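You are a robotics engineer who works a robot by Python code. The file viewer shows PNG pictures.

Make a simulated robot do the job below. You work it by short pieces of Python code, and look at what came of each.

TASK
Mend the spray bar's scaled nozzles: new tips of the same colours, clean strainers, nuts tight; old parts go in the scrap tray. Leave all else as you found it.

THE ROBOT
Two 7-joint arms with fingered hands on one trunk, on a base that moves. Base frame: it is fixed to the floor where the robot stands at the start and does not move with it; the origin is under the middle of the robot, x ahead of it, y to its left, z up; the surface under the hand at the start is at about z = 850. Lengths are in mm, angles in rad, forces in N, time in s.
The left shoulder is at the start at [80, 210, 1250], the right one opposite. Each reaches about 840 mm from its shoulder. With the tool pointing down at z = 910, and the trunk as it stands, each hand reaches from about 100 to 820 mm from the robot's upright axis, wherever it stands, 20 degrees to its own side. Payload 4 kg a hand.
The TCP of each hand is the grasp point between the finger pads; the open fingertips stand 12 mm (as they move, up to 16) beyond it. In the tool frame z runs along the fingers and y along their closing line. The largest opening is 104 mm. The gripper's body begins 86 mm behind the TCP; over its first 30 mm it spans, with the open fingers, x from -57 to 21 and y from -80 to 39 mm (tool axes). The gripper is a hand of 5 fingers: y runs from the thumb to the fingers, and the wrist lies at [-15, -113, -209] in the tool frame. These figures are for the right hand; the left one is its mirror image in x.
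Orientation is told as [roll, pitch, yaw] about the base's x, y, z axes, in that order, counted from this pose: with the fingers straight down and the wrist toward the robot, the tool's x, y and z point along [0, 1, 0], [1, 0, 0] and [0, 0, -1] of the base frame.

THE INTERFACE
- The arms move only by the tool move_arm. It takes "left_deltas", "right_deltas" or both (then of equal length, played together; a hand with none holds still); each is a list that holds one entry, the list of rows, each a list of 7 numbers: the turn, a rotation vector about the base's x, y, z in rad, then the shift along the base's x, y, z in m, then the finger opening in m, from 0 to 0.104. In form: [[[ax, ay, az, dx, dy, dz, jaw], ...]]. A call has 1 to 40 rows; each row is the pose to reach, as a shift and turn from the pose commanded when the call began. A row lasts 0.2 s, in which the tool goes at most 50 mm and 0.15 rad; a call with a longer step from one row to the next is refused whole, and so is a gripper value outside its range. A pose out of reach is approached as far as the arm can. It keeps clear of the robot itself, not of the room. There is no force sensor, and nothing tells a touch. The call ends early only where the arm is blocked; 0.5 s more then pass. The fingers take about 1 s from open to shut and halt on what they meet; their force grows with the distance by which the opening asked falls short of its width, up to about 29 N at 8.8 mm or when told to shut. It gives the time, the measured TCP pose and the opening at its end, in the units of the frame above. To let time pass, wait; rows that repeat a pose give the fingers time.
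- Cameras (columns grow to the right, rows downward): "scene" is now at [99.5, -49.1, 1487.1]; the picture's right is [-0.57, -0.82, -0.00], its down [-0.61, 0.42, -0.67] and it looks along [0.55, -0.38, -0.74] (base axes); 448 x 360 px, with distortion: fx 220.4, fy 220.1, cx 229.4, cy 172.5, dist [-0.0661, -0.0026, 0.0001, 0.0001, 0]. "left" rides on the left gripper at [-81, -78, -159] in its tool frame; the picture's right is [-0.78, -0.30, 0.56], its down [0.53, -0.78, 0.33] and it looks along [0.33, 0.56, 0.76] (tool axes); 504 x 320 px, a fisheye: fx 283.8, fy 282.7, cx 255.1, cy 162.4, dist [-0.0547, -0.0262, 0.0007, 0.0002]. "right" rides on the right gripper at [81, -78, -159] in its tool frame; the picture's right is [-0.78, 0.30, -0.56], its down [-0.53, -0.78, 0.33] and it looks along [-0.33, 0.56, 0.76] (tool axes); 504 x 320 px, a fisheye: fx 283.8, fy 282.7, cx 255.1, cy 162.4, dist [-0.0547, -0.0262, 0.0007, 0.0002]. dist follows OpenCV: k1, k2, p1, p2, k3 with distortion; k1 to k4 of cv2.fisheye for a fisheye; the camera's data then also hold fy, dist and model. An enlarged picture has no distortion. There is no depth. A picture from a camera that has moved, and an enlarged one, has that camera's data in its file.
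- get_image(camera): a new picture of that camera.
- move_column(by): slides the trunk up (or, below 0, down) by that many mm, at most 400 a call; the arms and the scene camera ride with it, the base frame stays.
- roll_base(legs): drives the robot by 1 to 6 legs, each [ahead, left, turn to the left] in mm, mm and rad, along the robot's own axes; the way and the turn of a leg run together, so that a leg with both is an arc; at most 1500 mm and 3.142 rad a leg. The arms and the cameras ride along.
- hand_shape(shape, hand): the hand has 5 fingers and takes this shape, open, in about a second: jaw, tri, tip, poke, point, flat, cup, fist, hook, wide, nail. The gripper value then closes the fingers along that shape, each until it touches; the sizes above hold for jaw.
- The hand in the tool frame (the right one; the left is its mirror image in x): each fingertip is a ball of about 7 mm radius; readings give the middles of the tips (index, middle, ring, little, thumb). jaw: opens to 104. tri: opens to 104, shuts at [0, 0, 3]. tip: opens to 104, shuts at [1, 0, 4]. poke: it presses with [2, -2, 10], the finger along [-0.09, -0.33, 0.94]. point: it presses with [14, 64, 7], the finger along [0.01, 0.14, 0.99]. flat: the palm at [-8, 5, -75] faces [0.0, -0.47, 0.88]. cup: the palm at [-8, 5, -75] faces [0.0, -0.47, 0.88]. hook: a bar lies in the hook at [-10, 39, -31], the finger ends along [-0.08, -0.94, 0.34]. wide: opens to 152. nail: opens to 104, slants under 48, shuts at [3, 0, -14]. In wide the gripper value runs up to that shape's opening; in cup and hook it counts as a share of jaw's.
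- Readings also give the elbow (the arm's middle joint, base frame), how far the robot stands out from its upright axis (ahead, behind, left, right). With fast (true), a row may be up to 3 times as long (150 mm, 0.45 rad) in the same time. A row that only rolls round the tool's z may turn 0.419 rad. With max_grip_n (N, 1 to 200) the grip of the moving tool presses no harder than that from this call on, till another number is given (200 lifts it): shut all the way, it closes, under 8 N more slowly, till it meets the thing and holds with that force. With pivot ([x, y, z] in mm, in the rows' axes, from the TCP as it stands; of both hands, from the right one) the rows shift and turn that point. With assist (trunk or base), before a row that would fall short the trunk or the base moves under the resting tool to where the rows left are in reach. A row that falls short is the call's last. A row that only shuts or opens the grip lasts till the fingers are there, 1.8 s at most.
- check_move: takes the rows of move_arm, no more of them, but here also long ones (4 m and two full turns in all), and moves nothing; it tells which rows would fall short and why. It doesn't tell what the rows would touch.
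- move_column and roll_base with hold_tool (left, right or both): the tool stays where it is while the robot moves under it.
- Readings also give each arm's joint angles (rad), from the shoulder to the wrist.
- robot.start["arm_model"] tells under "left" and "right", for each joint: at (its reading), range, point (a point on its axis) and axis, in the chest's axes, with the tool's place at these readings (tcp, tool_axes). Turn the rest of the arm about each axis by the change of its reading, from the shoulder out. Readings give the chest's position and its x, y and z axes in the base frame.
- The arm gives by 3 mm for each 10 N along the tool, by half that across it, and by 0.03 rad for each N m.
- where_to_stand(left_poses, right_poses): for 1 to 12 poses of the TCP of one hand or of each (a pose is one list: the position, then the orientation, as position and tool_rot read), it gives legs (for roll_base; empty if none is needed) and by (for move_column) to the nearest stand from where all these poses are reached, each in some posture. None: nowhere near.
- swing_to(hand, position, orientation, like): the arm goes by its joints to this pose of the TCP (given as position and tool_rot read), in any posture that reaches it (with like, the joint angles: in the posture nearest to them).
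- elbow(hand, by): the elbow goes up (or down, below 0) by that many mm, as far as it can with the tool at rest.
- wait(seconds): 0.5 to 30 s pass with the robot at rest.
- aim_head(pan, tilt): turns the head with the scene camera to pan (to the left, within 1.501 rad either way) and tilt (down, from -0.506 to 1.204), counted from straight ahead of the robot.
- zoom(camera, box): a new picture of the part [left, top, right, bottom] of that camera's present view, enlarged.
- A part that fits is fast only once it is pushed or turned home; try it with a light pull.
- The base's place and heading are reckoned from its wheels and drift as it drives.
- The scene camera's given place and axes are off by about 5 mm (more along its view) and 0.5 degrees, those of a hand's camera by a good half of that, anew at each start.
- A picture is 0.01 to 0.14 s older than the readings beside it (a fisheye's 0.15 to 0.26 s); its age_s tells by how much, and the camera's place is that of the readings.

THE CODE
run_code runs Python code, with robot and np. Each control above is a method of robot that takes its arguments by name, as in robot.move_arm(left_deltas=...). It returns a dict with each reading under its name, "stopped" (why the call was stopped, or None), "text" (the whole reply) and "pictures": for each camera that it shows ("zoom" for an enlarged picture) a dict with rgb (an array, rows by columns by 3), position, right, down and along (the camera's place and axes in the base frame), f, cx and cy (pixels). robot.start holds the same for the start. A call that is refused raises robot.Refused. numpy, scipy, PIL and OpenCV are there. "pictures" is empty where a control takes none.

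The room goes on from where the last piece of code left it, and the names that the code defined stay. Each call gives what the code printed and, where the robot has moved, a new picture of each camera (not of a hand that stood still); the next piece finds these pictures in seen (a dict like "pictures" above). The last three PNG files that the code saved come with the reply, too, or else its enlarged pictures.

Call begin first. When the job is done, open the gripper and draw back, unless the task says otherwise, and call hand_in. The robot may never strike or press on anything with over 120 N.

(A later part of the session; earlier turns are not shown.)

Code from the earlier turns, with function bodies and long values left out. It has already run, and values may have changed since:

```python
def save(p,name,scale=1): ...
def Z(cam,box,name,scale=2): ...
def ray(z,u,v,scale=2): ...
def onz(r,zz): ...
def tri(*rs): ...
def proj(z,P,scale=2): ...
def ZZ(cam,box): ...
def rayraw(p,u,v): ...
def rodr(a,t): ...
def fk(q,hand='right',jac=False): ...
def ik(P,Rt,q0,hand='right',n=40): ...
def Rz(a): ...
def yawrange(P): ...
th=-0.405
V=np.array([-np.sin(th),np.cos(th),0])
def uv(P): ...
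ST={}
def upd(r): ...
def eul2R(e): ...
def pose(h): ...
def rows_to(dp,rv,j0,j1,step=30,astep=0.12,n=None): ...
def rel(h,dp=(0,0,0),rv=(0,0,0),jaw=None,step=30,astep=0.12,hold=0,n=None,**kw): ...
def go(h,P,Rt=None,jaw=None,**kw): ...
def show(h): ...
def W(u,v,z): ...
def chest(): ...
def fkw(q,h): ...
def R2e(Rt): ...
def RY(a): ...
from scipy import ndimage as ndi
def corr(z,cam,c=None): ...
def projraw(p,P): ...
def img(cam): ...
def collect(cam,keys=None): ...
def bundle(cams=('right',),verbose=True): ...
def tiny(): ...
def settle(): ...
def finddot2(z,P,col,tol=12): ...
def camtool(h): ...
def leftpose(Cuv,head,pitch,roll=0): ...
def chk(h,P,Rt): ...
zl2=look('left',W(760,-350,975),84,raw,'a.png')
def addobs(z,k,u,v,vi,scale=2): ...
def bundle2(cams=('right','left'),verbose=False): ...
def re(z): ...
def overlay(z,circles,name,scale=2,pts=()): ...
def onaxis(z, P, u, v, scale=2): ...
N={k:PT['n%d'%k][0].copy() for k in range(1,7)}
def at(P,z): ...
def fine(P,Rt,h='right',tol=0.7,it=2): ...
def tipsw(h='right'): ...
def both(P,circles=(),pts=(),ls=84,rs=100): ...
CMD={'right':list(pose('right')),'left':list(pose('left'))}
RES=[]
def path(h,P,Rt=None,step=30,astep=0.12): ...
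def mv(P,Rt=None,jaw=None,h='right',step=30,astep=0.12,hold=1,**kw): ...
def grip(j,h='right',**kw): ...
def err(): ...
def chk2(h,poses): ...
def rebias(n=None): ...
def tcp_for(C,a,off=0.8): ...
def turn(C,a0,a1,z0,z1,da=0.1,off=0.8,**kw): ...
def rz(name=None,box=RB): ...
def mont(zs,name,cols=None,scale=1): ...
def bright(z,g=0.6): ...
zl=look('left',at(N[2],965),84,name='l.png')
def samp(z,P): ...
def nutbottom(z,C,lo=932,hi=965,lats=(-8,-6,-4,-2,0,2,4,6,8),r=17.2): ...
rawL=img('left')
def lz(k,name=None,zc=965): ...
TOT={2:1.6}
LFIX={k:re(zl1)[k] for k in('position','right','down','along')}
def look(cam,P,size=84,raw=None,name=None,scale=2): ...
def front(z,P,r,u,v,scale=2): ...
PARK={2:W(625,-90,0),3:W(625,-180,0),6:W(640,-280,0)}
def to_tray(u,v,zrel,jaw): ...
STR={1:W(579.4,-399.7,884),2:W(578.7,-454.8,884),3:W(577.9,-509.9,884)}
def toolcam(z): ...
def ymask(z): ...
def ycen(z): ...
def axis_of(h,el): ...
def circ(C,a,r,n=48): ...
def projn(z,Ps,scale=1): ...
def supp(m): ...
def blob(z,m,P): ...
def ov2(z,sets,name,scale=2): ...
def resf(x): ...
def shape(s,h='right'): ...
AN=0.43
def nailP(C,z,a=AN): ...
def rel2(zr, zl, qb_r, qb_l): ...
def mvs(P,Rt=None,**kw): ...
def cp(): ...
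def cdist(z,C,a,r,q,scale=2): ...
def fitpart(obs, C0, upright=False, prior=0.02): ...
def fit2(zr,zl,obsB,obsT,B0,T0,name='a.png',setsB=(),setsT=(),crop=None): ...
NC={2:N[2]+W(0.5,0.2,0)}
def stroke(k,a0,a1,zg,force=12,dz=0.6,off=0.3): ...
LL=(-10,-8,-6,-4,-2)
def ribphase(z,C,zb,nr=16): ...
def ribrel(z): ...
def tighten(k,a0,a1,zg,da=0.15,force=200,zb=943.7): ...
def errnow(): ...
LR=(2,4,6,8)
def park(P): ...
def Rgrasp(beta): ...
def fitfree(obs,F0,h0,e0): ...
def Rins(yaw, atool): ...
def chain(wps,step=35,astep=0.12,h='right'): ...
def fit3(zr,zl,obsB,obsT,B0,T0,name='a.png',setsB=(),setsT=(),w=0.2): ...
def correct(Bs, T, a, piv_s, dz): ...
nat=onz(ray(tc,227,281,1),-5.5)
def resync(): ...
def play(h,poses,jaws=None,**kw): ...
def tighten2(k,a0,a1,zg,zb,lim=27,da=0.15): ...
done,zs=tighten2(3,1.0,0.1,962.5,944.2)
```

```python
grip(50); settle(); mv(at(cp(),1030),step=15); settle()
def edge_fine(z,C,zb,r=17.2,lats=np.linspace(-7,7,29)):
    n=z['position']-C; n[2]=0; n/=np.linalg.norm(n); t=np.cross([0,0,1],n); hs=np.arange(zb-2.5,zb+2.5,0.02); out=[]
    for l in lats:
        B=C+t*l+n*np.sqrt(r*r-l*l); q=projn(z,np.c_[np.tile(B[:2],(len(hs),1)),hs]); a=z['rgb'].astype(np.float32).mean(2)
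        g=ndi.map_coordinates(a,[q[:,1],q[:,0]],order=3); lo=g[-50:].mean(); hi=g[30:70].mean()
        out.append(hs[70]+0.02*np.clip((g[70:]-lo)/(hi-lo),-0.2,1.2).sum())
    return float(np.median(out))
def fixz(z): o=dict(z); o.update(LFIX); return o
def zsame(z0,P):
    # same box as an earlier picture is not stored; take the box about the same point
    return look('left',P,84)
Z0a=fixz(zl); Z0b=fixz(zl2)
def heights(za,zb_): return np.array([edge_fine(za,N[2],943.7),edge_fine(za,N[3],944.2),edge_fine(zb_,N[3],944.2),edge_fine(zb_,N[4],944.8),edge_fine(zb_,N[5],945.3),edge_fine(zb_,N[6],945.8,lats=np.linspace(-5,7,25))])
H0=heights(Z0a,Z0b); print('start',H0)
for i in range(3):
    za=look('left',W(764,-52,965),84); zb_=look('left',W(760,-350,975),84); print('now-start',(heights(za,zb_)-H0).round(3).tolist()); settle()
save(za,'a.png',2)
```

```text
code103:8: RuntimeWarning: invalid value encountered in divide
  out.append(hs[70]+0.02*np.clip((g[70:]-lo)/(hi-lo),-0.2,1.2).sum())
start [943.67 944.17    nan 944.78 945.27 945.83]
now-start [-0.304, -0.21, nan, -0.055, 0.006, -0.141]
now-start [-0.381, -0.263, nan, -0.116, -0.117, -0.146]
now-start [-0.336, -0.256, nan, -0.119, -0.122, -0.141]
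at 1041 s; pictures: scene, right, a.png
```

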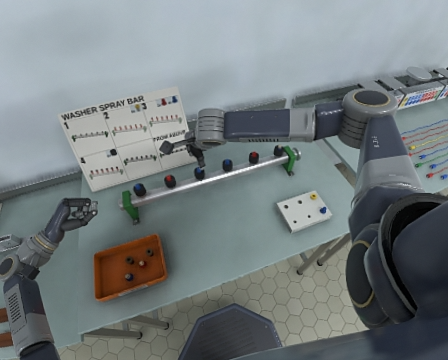

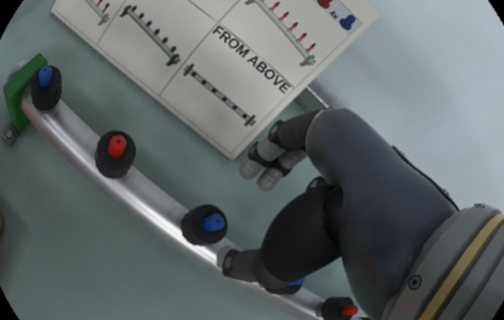

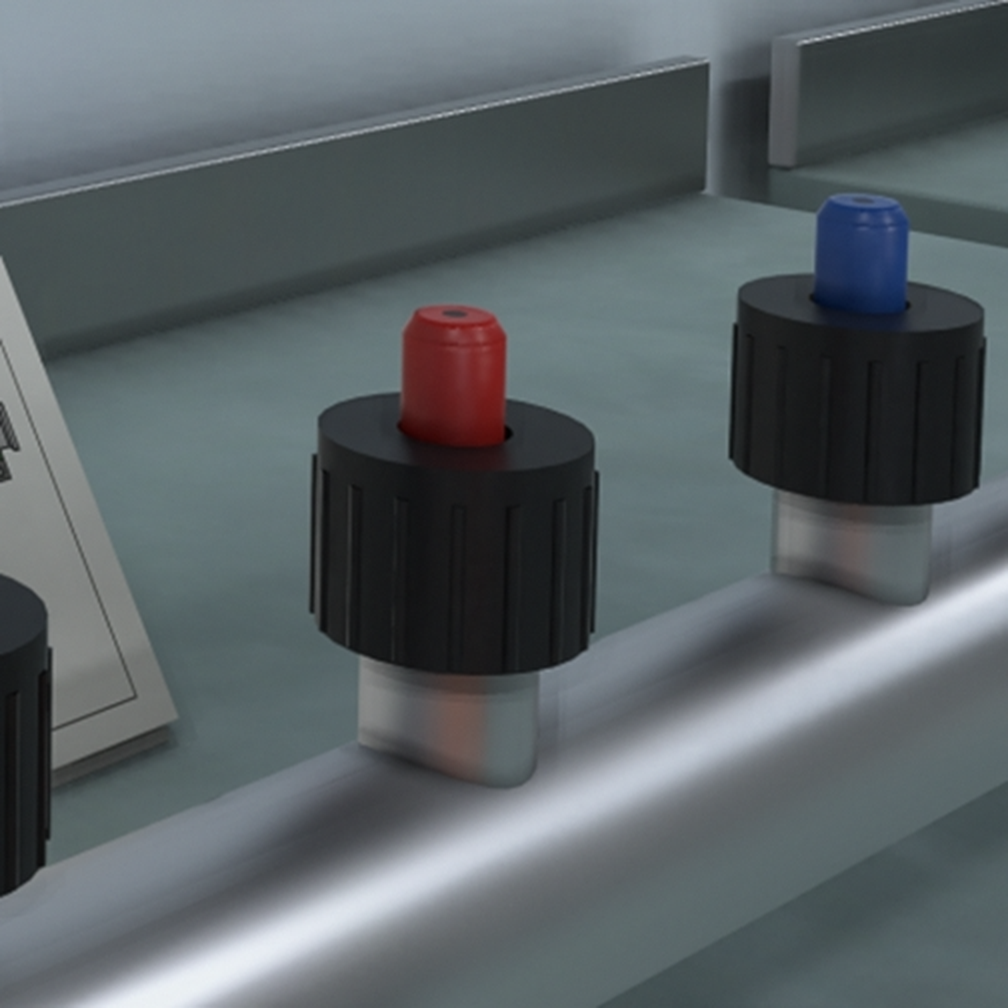

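```python
s0=look('scene',at(N[6],950),44,name='s.png')
z=fixz(zl2)
for vv in (-485,-495,-505):
    p,d=ray(z,738,541); X=p+d*((vv-p@V)/(d@V)); print(uv(X))
print(ST['right_joint angles'],uv(np.array(ST['right_elbow'])))
upd(robot.elbow(hand='right',by=-150)); print(ST['right_joint angles'],uv(np.array(ST['right_elbow'])))
NC[6]=N[6]+W(0.3,0,0)
w=[(at(NC[6],1030),RY(-0.8)),(at(NC[6],962),RY(-0.8)),(at(NC[6],962),RY(1.0))]
chk2('right',chain(w,40))
```

```text
[ 724.17 -485.    941.8 ]
[ 726.54 -495.    939.92]
[ 728.91 -505.    938.05]
[0.55, 1.471, -1.744, 1.576, 0.874, -1.058, 1.14] [ 515.16 -442.08 1285.1 ]
[0.501, 0.977, -1.216, 1.574, 0.508, -1.379, 0.733] [ 477.15 -406.7  1140.5 ]
every row is in reach
right fingertips at the last pose, as now bent (base frame): [[541.0, -691.0, 957.0], [551.0, -706.0, 957.0], [528.0, -741.0, 1017.0], [533.0, -751.0, 1023.0], [493.0, -735.0, 958.0]]
at 1042 s; pictures: scene, s.png
```

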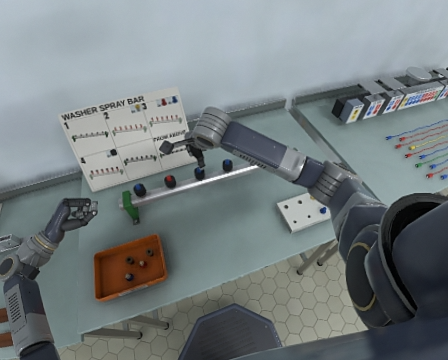

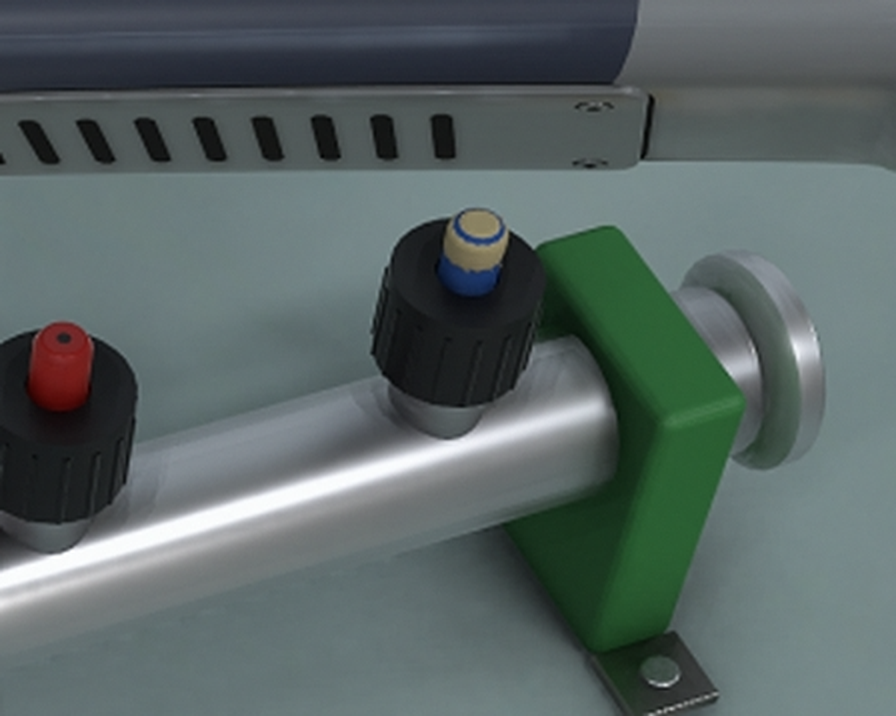

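```python
mv(at(NC[6],1030),RY(-0.7),step=40); mvs(at(NC[6],1003),step=15); r0=rz(); 
mvs(tcp_for(at(NC[6],962.5),-0.7,0.3),step=10); print(errnow(),ST['right_joint angles']); r1=rz('r.png')
def lz(k,name=None,zc=965): return look('left',at(N[k],zc),84 if k!=6 else 48,rawL,name)
z1=lz(6,'l.png')
```

```text
([1.4, -1.1, -0.2], [-2.0, -4.0, 4.0]) [0.977, 0.82, -1.161, 1.41, 0.248, -1.33, 0.901]
at 1048 s; pictures: scene, right, r.png, l.png
```

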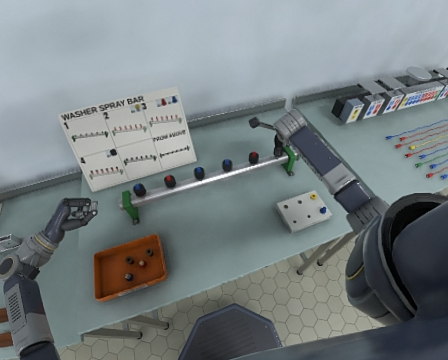

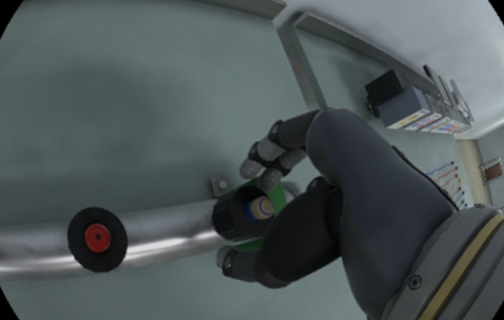

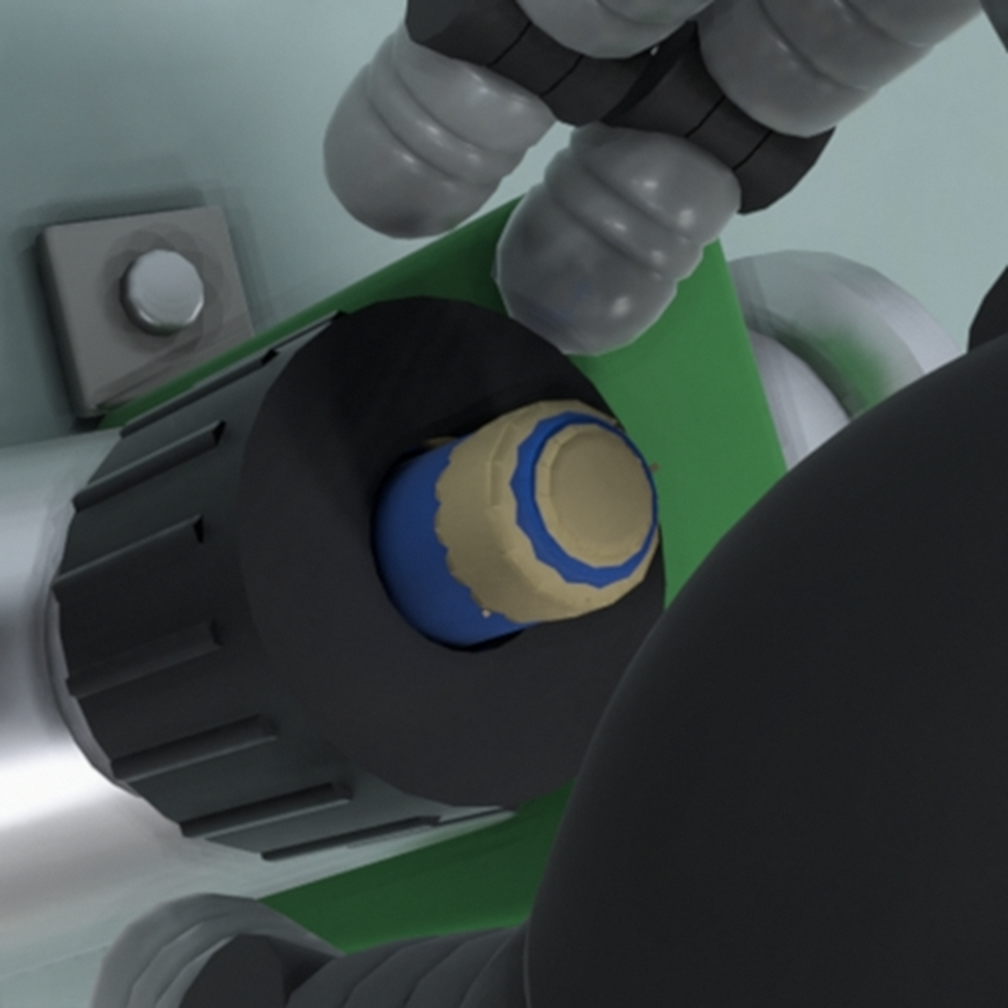

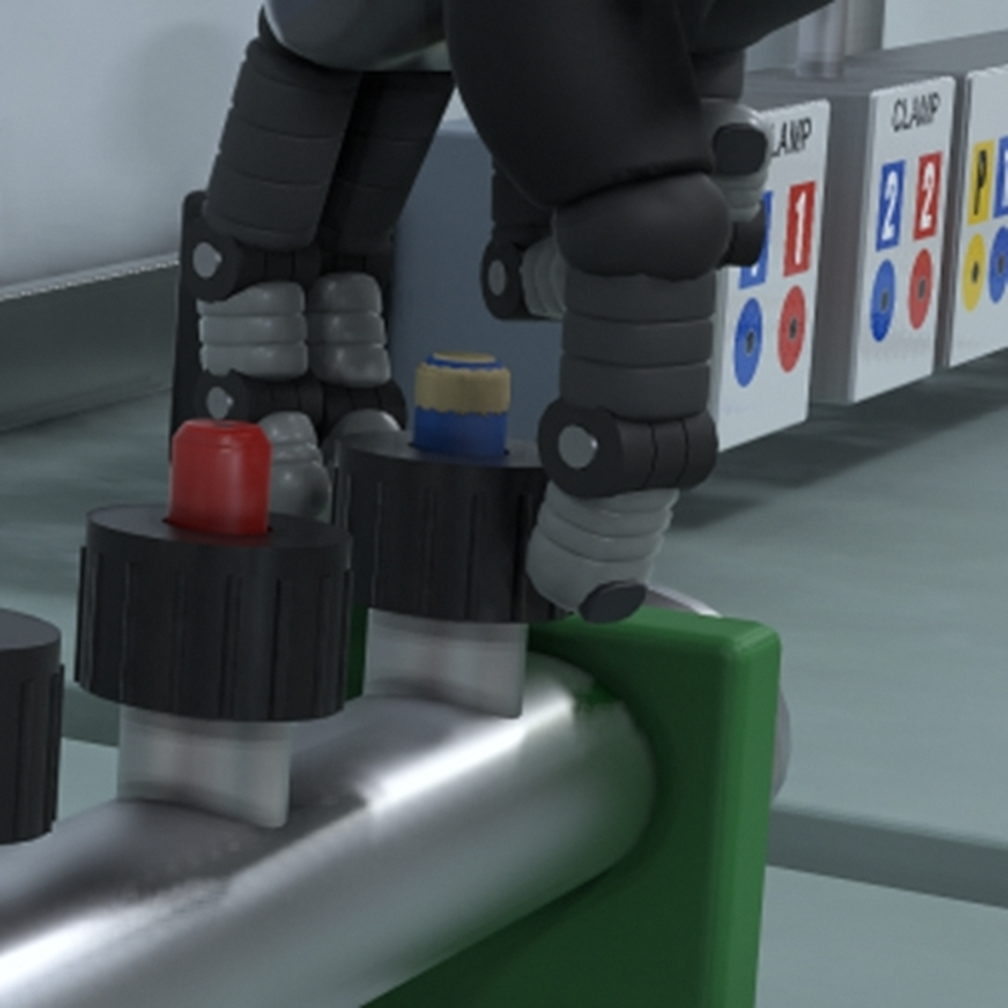

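```python
NC[6]=NC[6]+RY(-0.7)@np.array([0.2,-0.9,0]); mv(tcp_for(at(NC[6],962.5),-0.7,0.3)); grip(0,max_grip_n=200)
turn(NC[6],-0.7,1.0,962.5,963,da=0.08,off=0.3); settle(); TOT[6]=1.5; z=lz(6); print(nutbottom(z,N[6],lats=LR),errnow(),ST['right_fingertips'])
zs=[bright(z)]
for i in range(4):
    o=stroke(6,-0.8,1.0,963+0.57*i,force=10,dz=0.6); z=lz(6); b0=nutbottom(z,N[6],lats=LR); zs.append(bright(z)); print(round(TOT[6],2),o,b0,errnow())
mont(zs[::2],'a.png')
```

```text
(946.37, 0.02) ([2.2, -0.4, -1.5], [1.0, -6.0, 4.0]) [[7.1, 18.2, 4.3], [-8.2, 16.8, 3.7], [-25.5, -4.5, -64.9], [-37.1, -5.6, -69.6], [-1.2, -23.0, 1.8]]
3.3 28.4 (946.85, 0.08) ([0.0, -0.4, -1.0], [3.0, -4.0, 2.0])
5.1 30.7 (947.3, 0.11) ([1.3, -0.5, -1.5], [7.0, -1.0, 2.0])
6.9 27.9 (947.62, 0.15) ([0.4, -0.9, -0.1], [7.0, 0.0, -4.0])
8.7 25.7 (947.6, 0.13) ([1.0, 0.3, -0.9], [8.0, -0.0, -1.0])
at 1096 s; pictures: scene, right, a.png
```

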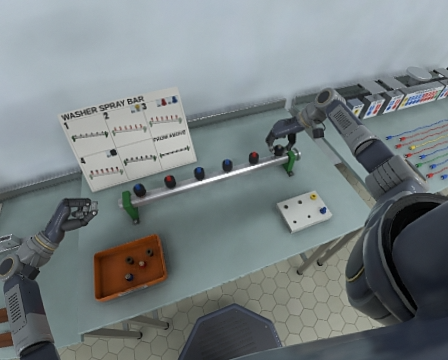

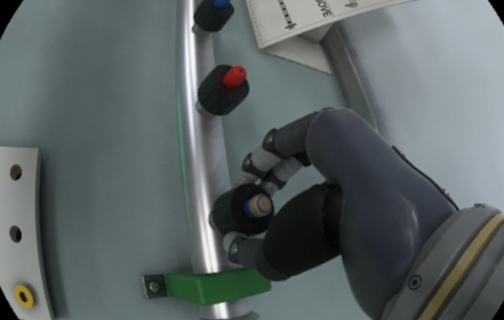

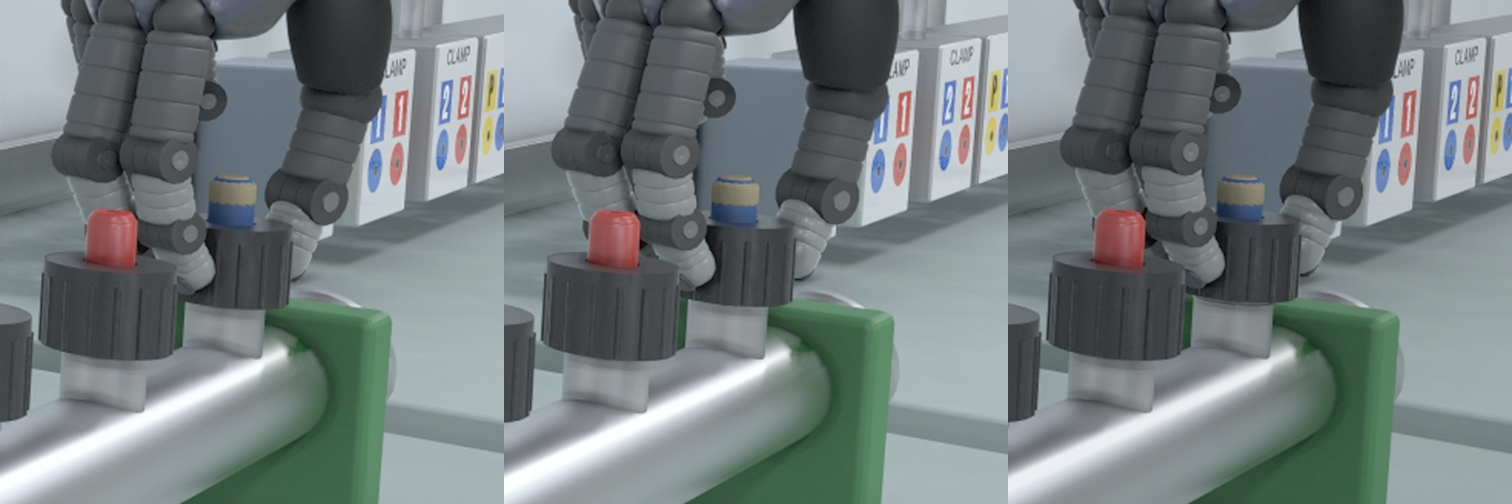

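```python
for i in range(4,10):
    o=stroke(6,-0.8,1.0,963+0.57*i,force=10 if i<9 else 8,dz=0.6); z=lz(6); b0=nutbottom(z,N[6],lats=LR); print(round(TOT[6],2),o,b0,errnow())
o=stroke(6,-0.6,0.4,969,force=6,dz=0.8); z1=lz(6); print(round(TOT[6],2),o,nutbottom(z1,N[6],lats=(-4,-2,0,2,4)))
mvs(cp()+[0,0,3],step=1.5); z2=lz(6); r2=rz(); print(nutbottom(z2,N[6],lats=(-4,-2,0,2,4)),errnow())
mont([bright(z) for z in (z1,z2,r2)],'a.png')
```

```text
10.5 26.8 (948.87, 0.09) ([0.6, 0.1, -0.8], [4.0, -5.0, 7.0])
12.3 29.1 (949.4, 0.18) ([1.3, -0.6, -0.9], [7.0, -8.0, 6.0])
14.1 26.7 (949.37, 0.07) ([0.9, -1.2, -0.7], [6.0, -2.0, 3.0])
15.9 29.6 (951.0, 0.34) ([1.2, -0.8, -0.1], [6.0, 1.0, -1.0])
17.7 29.1 (951.4, 0.07) ([2.8, 0.1, 0.4], [4.0, -7.0, 5.0])
19.5 29.7 (951.32, 0.15) ([-0.1, -0.6, -0.5], [6.0, -2.0, 3.0])
20.5 29.5 (952.75, 0.6)
(955.25, 0.77) ([0.6, 0.1, -1.4], [5.0, -4.0, -1.0])
at 1166 s; pictures: scene, right, a.png
```

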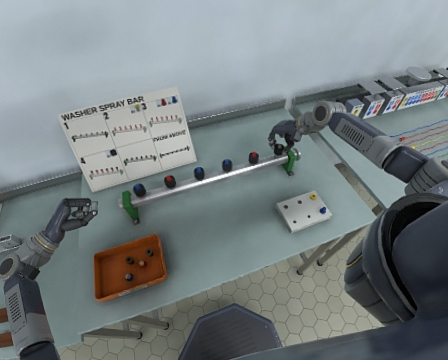

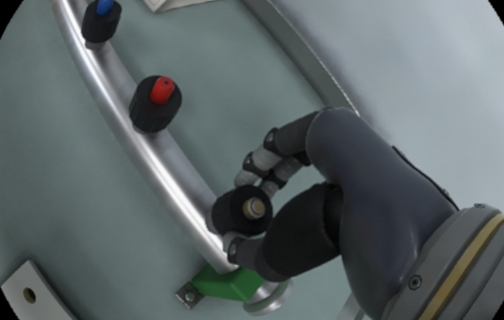

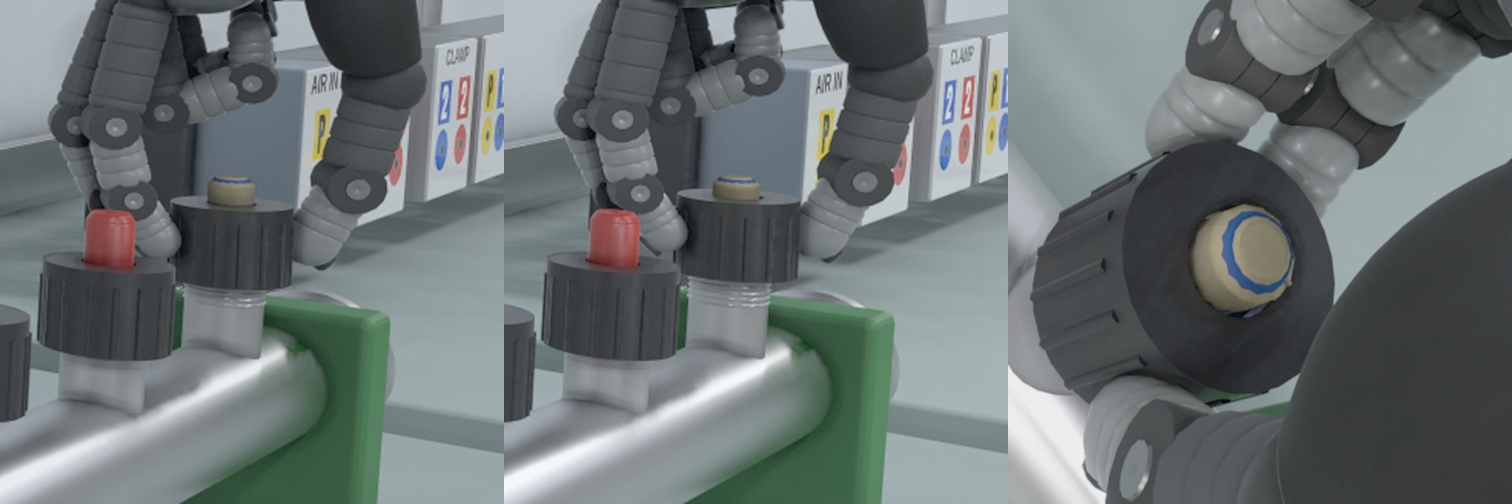

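```python
mv(cp()+W(1.0,0.3,0)); mv(cp()+[0,0,12],step=3); mvs(cp()+[0,0,30],step=5); z1=lz(6); print(ST['right_opening'])
PARK[6]=W(630,-230,0)
e,r0=park(PARK[6]); print(e)
mv(at(NC[6],1020),RY(0.4),jaw=28); mvs(at(NC[6]+RY(0.4)@np.array([0,0.5,0]),981.5),step=10); z2=lz(6); r2=rz(); print(errnow())
mont([bright(z) for z in (z1,r0,z2,r2)],'a.png',cols=2)
```

```text
28.9
([0.2, -0.5, 0.8], [7.0, -6.0, 3.0])
([-0.7, -1.1, -1.7], [3.0, -3.0, 2.0])
at 1186 s; pictures: scene, right, a.png
```

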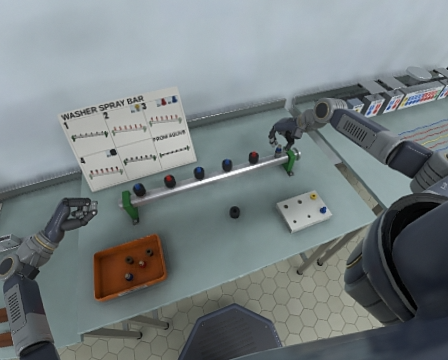

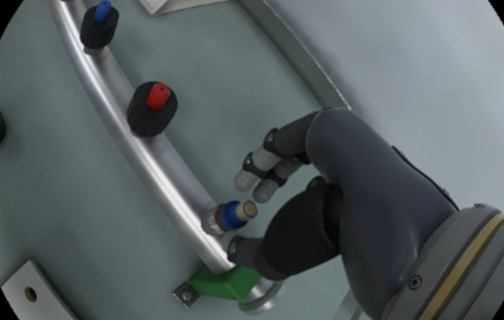

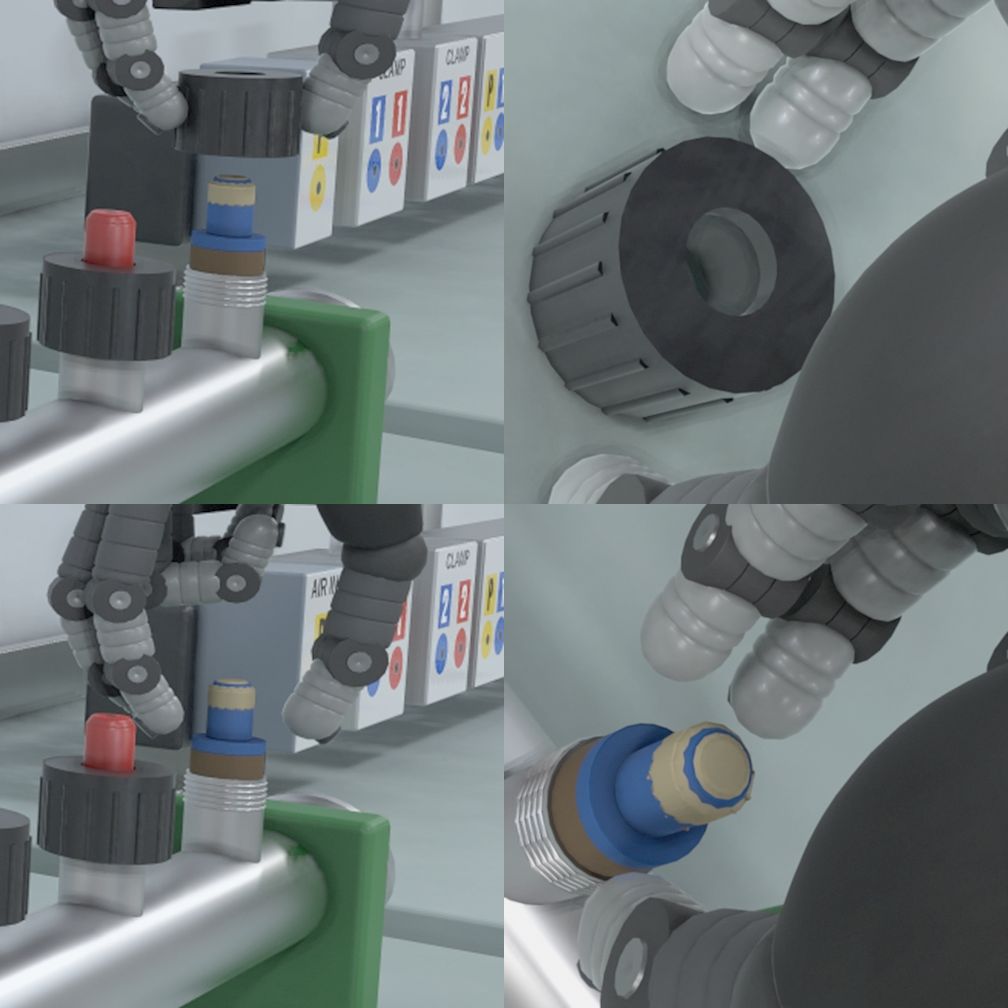

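```python
tc=toolcam(r2); sh=onz(ray(tc,219,263,1),-5.5)-nat; sh[1]-=0.7; print(sh)
mv(cp()+RY(0.4)@sh); grip(0,max_grip_n=4); settle(); print(ST['right_opening'])
mvs(cp()+[0,0,20],step=4); z1=lz(6); print(ST['right_opening']); assert ST['right_opening']>2
o,r0=to_tray(540,72,880,26); print(o); save(r0,'b.png',2)
C6=NC[6]+W(0.3,0.8,0)
mv(at(C6-W(80,0,0),1025),RY(0.4),jaw=34,step=40); mv(at(C6,1020)); mvs(at(C6,963.5),step=10); z2=lz(6); r2=rz(); print(errnow())
mont([bright(z) for z in (z1,z2,r2)],'a.png')
```

```text
[2.1  1.01 0.  ]
4.5
4.5
4.4
([1.2, -1.1, -1.1], [1.0, -2.0, 2.0])
at 1211 s; pictures: scene, right, b.png, a.png
```

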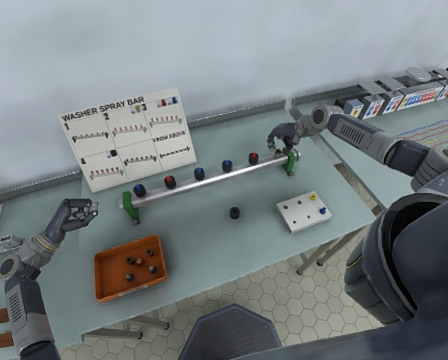

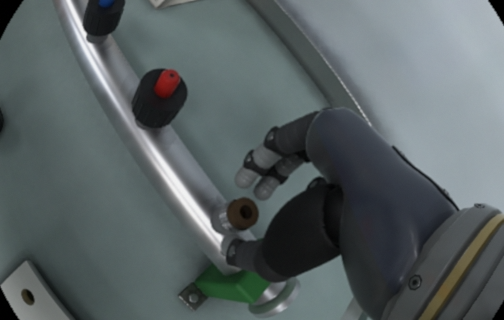

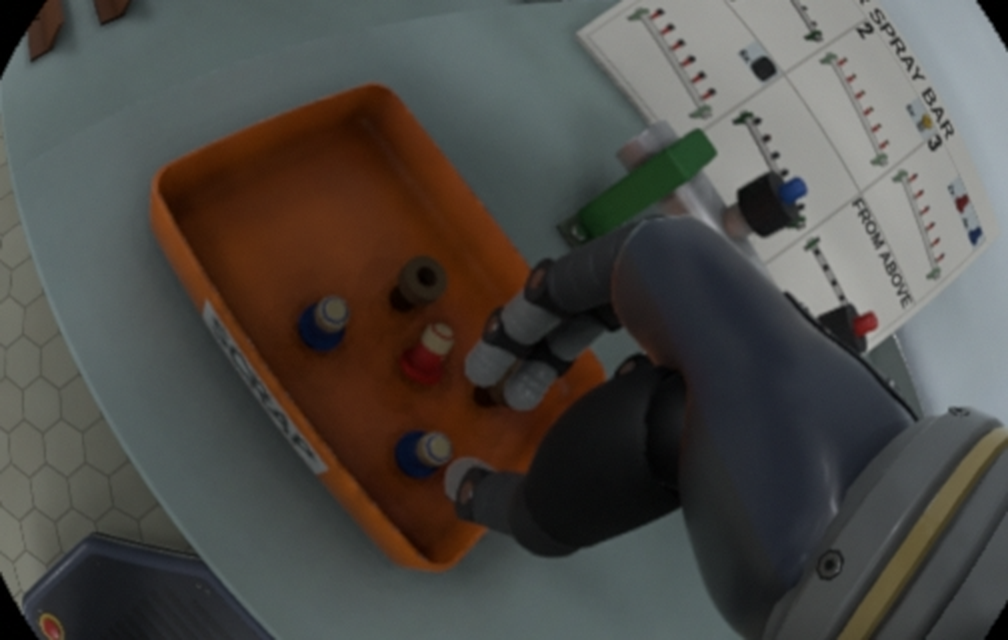

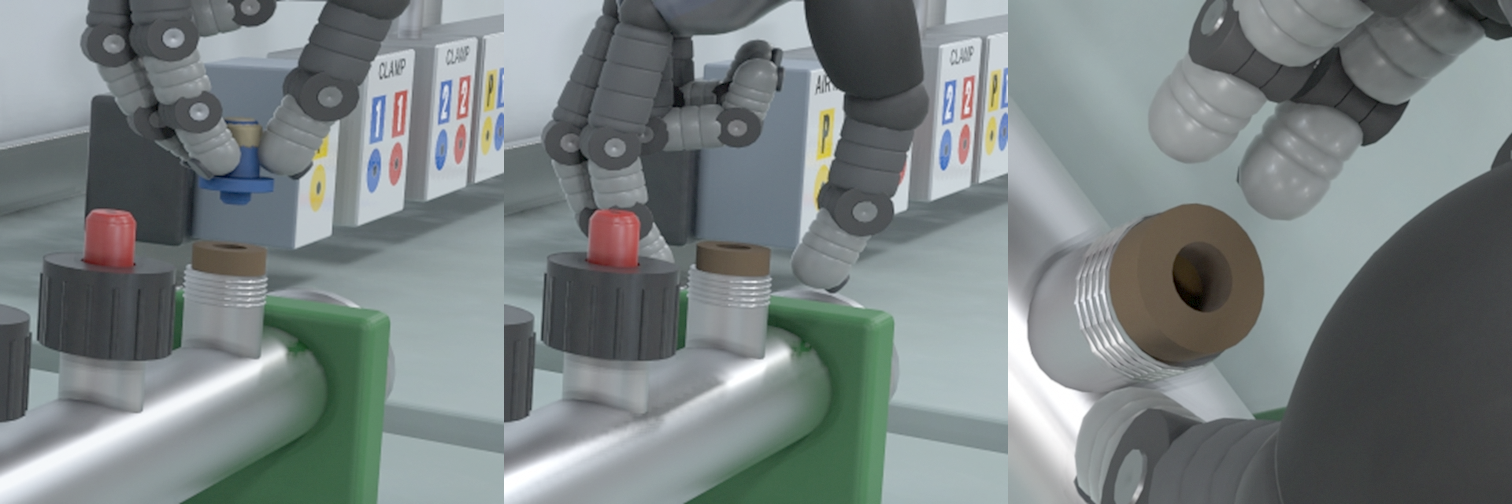

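```python
mv(cp()+RY(0.4)@np.array([1.2,-0.3,0])+[0,0,-0.3]); grip(0,max_grip_n=4); settle(); print(ST['right_opening'])
mvs(cp()+[0,0,36],step=4); z1=lz(6); r1=rz(); print(ST['right_opening']); assert ST['right_opening']>10
o,r0=to_tray(596,100,885,28); print(o); save(r0,'b.png',2)
mv(W(620,-250,1030),RY(0.43),step=40); shape('nail'); grip(32)
print(ST['right_joint angles'],uv(np.array(ST['right_elbow'])))
S3_=STR[3]+W(0.3,0.3,0)
chk2('right',chain([(nailP(S3_,1000),RY(AN)),(nailP(S3_,867),RY(AN)),(nailP(S3_,1000),RY(AN)),(nailP(N[6],1000),RY(AN)),(nailP(N[6],948),RY(AN))],45))
mont([bright(z) for z in (z1,r1)],'a.png')
```

```text
13.3
12.9
10.0
[1.19, 1.557, -1.908, 2.098, 0.946, -0.747, 0.738] [ 365.29 -556.92 1317.2 ]
every row is in reach
right fingertips at the last pose, as now bent (base frame): [[544.0, -716.0, 961.0], [516.0, -727.0, 994.0], [513.0, -744.0, 1002.0], [513.0, -755.0, 1009.0], [496.0, -717.0, 962.0]]
at 1235 s; pictures: scene, right, b.png, a.png
```

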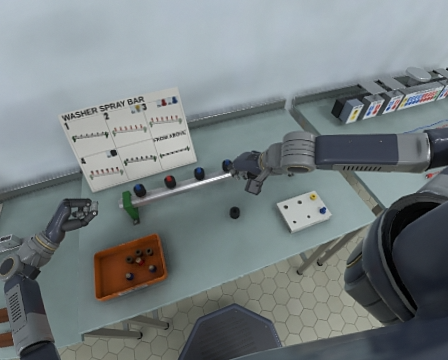

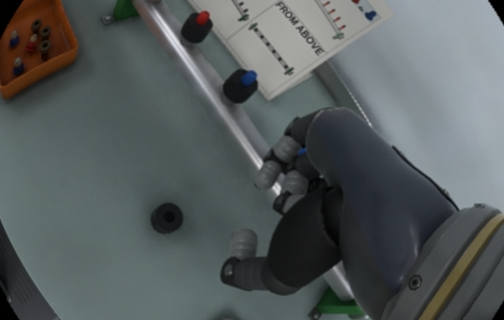

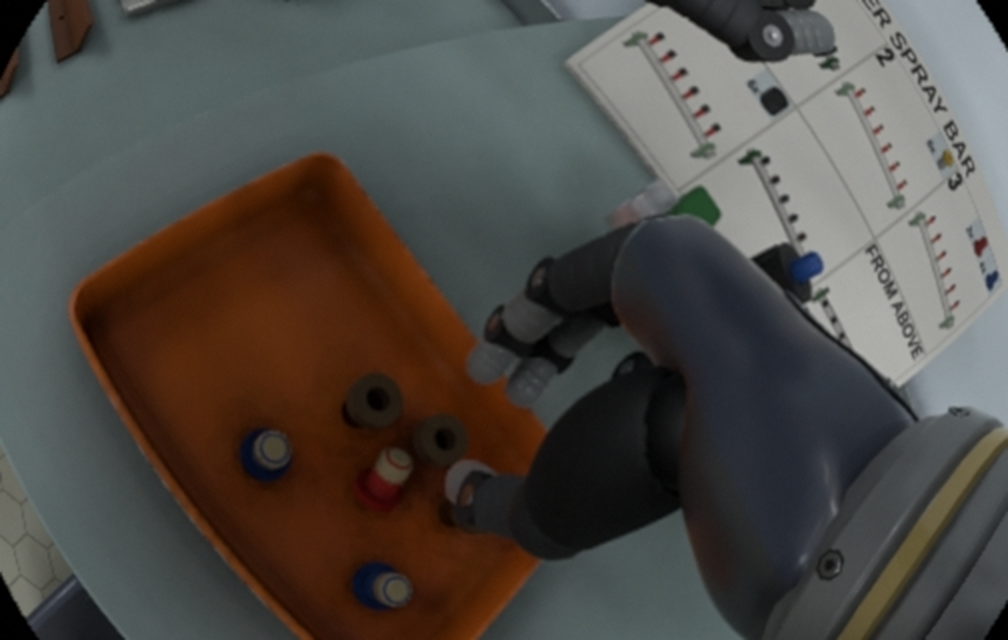

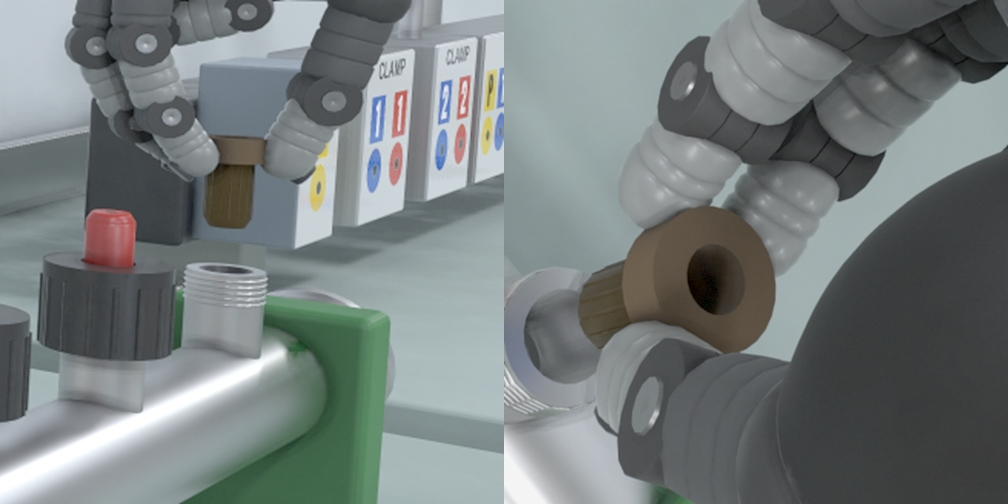

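```python
upd(robot.elbow(hand='right',by=-180)); print(ST['right_elbow'],ST['right_joints'] if 'right_joints' in ST else ST.keys())
resync()
print(uv(S3_), uv(cp()), errnow())
mvs(nailP(S3_,1010),RY(AN),jaw=32)
print(ST['right_elbow'])
mvs(nailP(S3_,905))
z1=rz('a.png'); look('scene',S3_,60,name='b.png')
print(errnow())
```

```text
[88.2, -596.9, 1137.1] dict_keys(['stopped', 'time_s', 'left_position', 'left_tool_rot', 'left_opening', 'left_shape', 'left_fingertips', 'left_joint angles', 'left_elbow', 'right_position', 'right_tool_rot', 'right_opening', 'right_shape', 'right_fingertips', 'right_joint angles', 'right_elbow', 'trunk travel left (down, up)', 'robot x, y, heading', 'stands out', 'chest position', 'chest axes', 'head pan, tilt', "left joints allow a turn about the tool's z of", "right joints allow a turn about the tool's z of", 'right hand out of reach, approached as far as the arm can'])
[ 578.2 -509.6  884. ] [ 621.15 -251.5  1029.2 ] ([0.0, 0.0, 0.0], [5.0, -4.0, 4.0])
[-33.2, -551.8, 1170.3]
([-2.7, 0.2, 1.1], [5.0, -4.0, 4.0])
at 1242 s; pictures: scene, right, a.png, b.png
```

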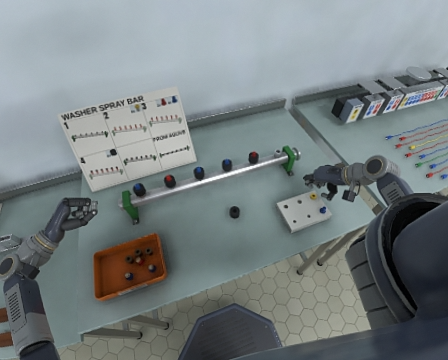

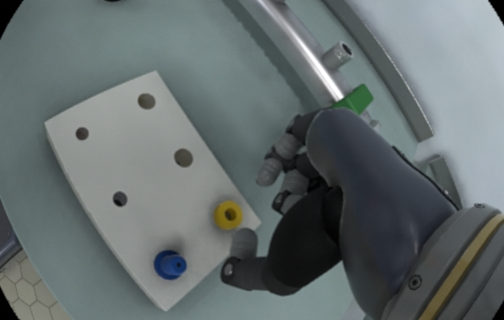

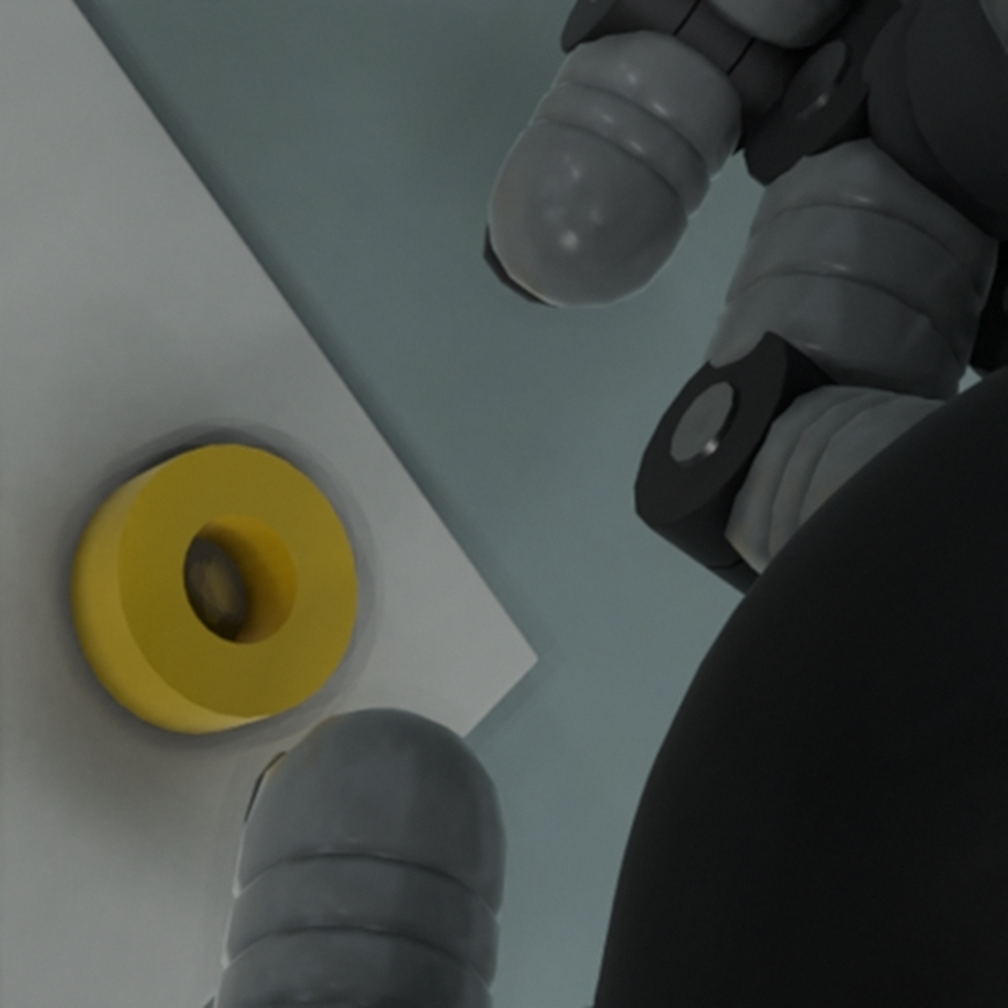

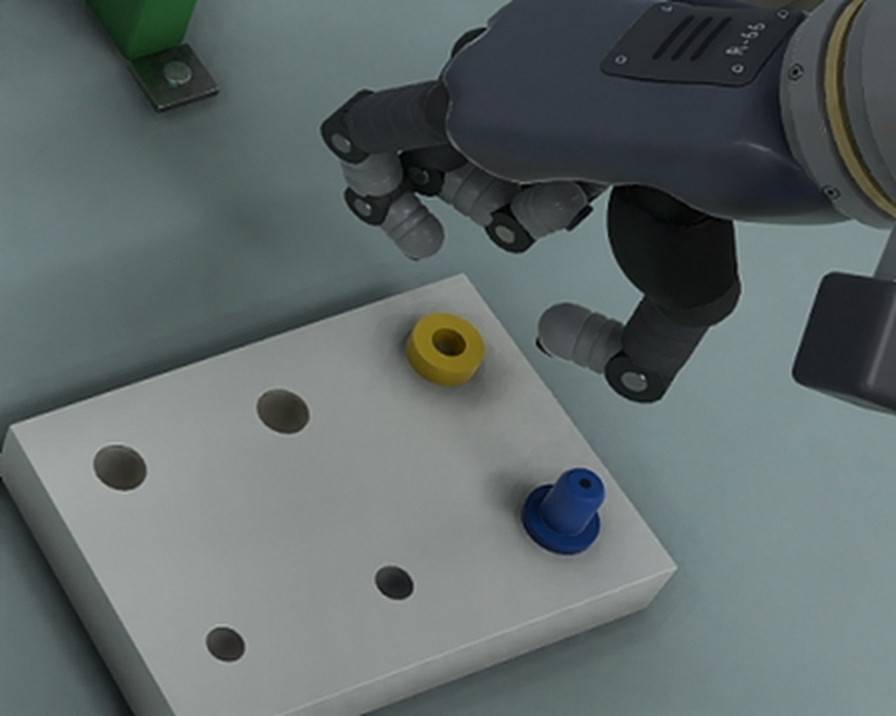

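```python
print(np.array(RES[-12:]).round(1))
print(ST['right_fingertips'],ST['right_opening'],ST['right_joint angles'])
print(uv(pose('right')[0]),uv(cp()))
```

```text
[[ 1.   0.2  0.2 -0.  -2.   2. ]
 [ 0.5 -0.1 -2.5 -0.  -4.   2. ]
 [ 1.  -0.6 -0.7 -0.  -4.   2. ]
 [ 2.1 -1.5 -1.7 -0.  -4.   2. ]
 [ 0.4 -0.4  0.1 -0.  -4.   2. ]
 [ 1.8 -2.8 -2.7 -0.  -4.   3. ]
 [ 0.7 -1.9 -0.9  3.2 -5.9  4. ]
 [ 0.5 -1.9 -0.8  3.2 -5.9  4. ]
 [ 1.   2.  -1.   3.2 -5.9  4. ]
 [ 1.   2.  -1.   3.2 -5.9  4. ]
 [-2.4  1.4  1.2  3.2 -5.9  4. ]
 [-2.4  1.2  1.1  3.2 -5.9  4. ]]
[[2.4, 23.6, -14.0], [-8.9, -3.5, -45.9], [-26.1, -6.7, -54.8], [-36.1, -7.3, -62.2], [0.9, -24.0, -14.9]] 33.3 [1.838, 0.899, -1.6, 1.478, 1.408, -1.045, -0.92]
[ 576.45 -511.44  906.1 ] [ 579.12 -511.6   905.  ]
at 1242 s; pictures: none, as the robot has not moved
```

```python
tc=toolcam(z1)
print(onz(ray(tc,239,580,2),21), onz(ray(tc,241,242,1),-16.5))
mvs(nailP(S3_,885)); z2=rz('a.png'); print(ycen(z2), errnow())
look('scene',S3_,48,name='b.png')
```

```text
[ 2.5   2.48 21.  ] [  4.88   0.75 -16.5 ]
(np.float64(169.3), np.float64(255.2), 17787, np.int64(93), np.int64(244)) ([-2.9, -2.2, 0.9], [5.0, -4.0, 4.0])
at 1244 s; pictures: scene, right, a.png, b.png
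```

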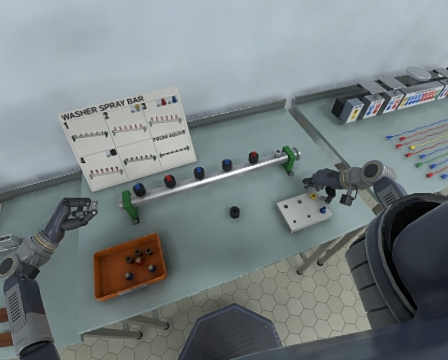

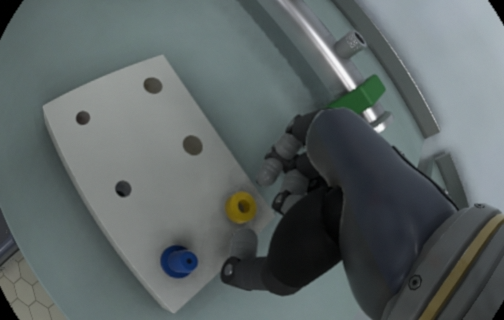

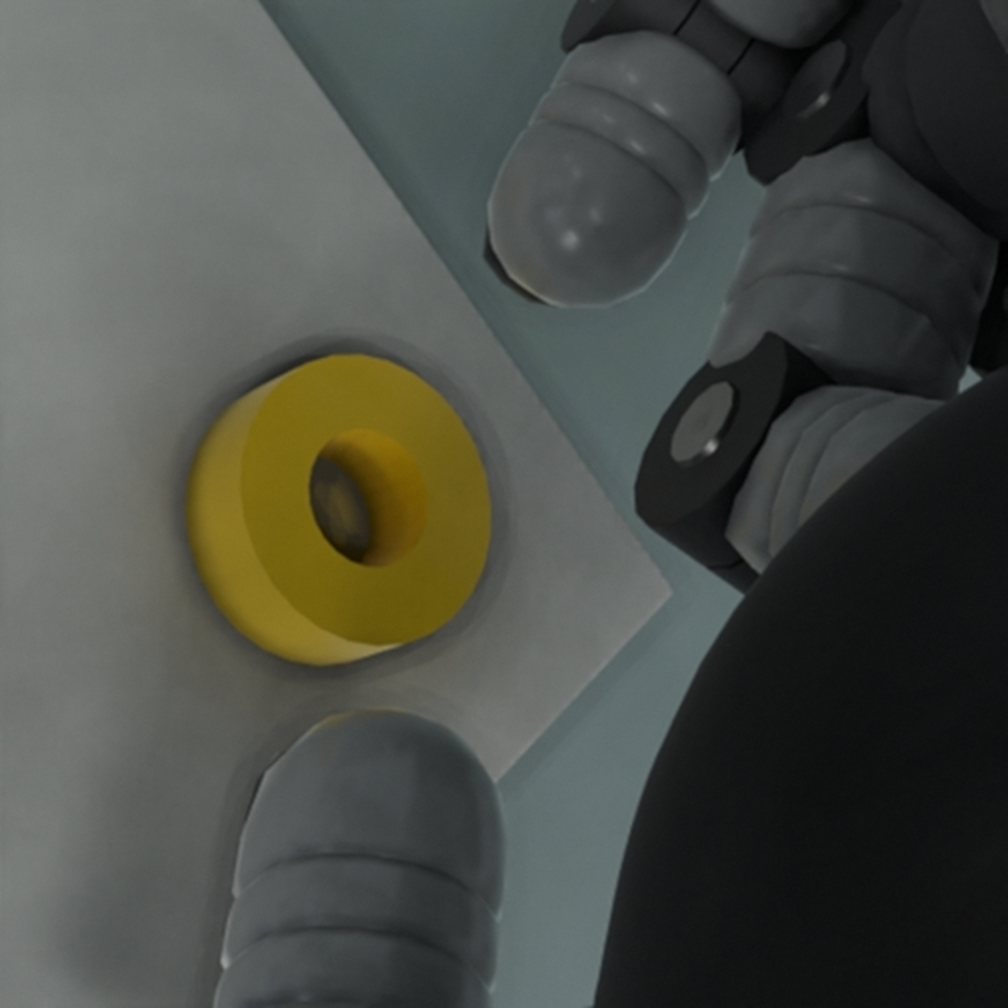

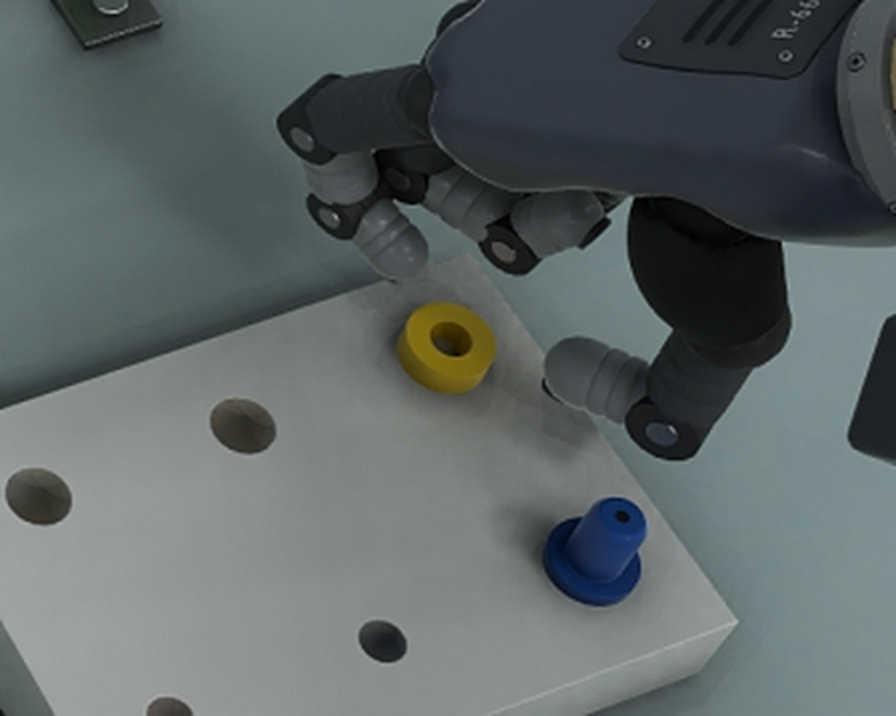

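```python
print(onz(ray(tc,367,498,2),1))
mvs(nailP(S3_,873)); z3=rz('a.png'); print(ycen(z3), errnow(), ST['right_fingertips'])
```

```text
[4.15 4.2  1.  ]
(np.float64(215.6), np.float64(240.6), 19523, np.int64(136), np.int64(293)) ([-3.0, -1.0, 0.5], [5.0, -4.0, 4.0]) [[2.4, 23.6, -14.0], [-8.9, -3.5, -45.9], [-26.1, -6.7, -54.8], [-36.1, -7.3, -62.2], [0.9, -24.0, -14.9]]
at 1245 s; pictures: scene, right, a.png
```

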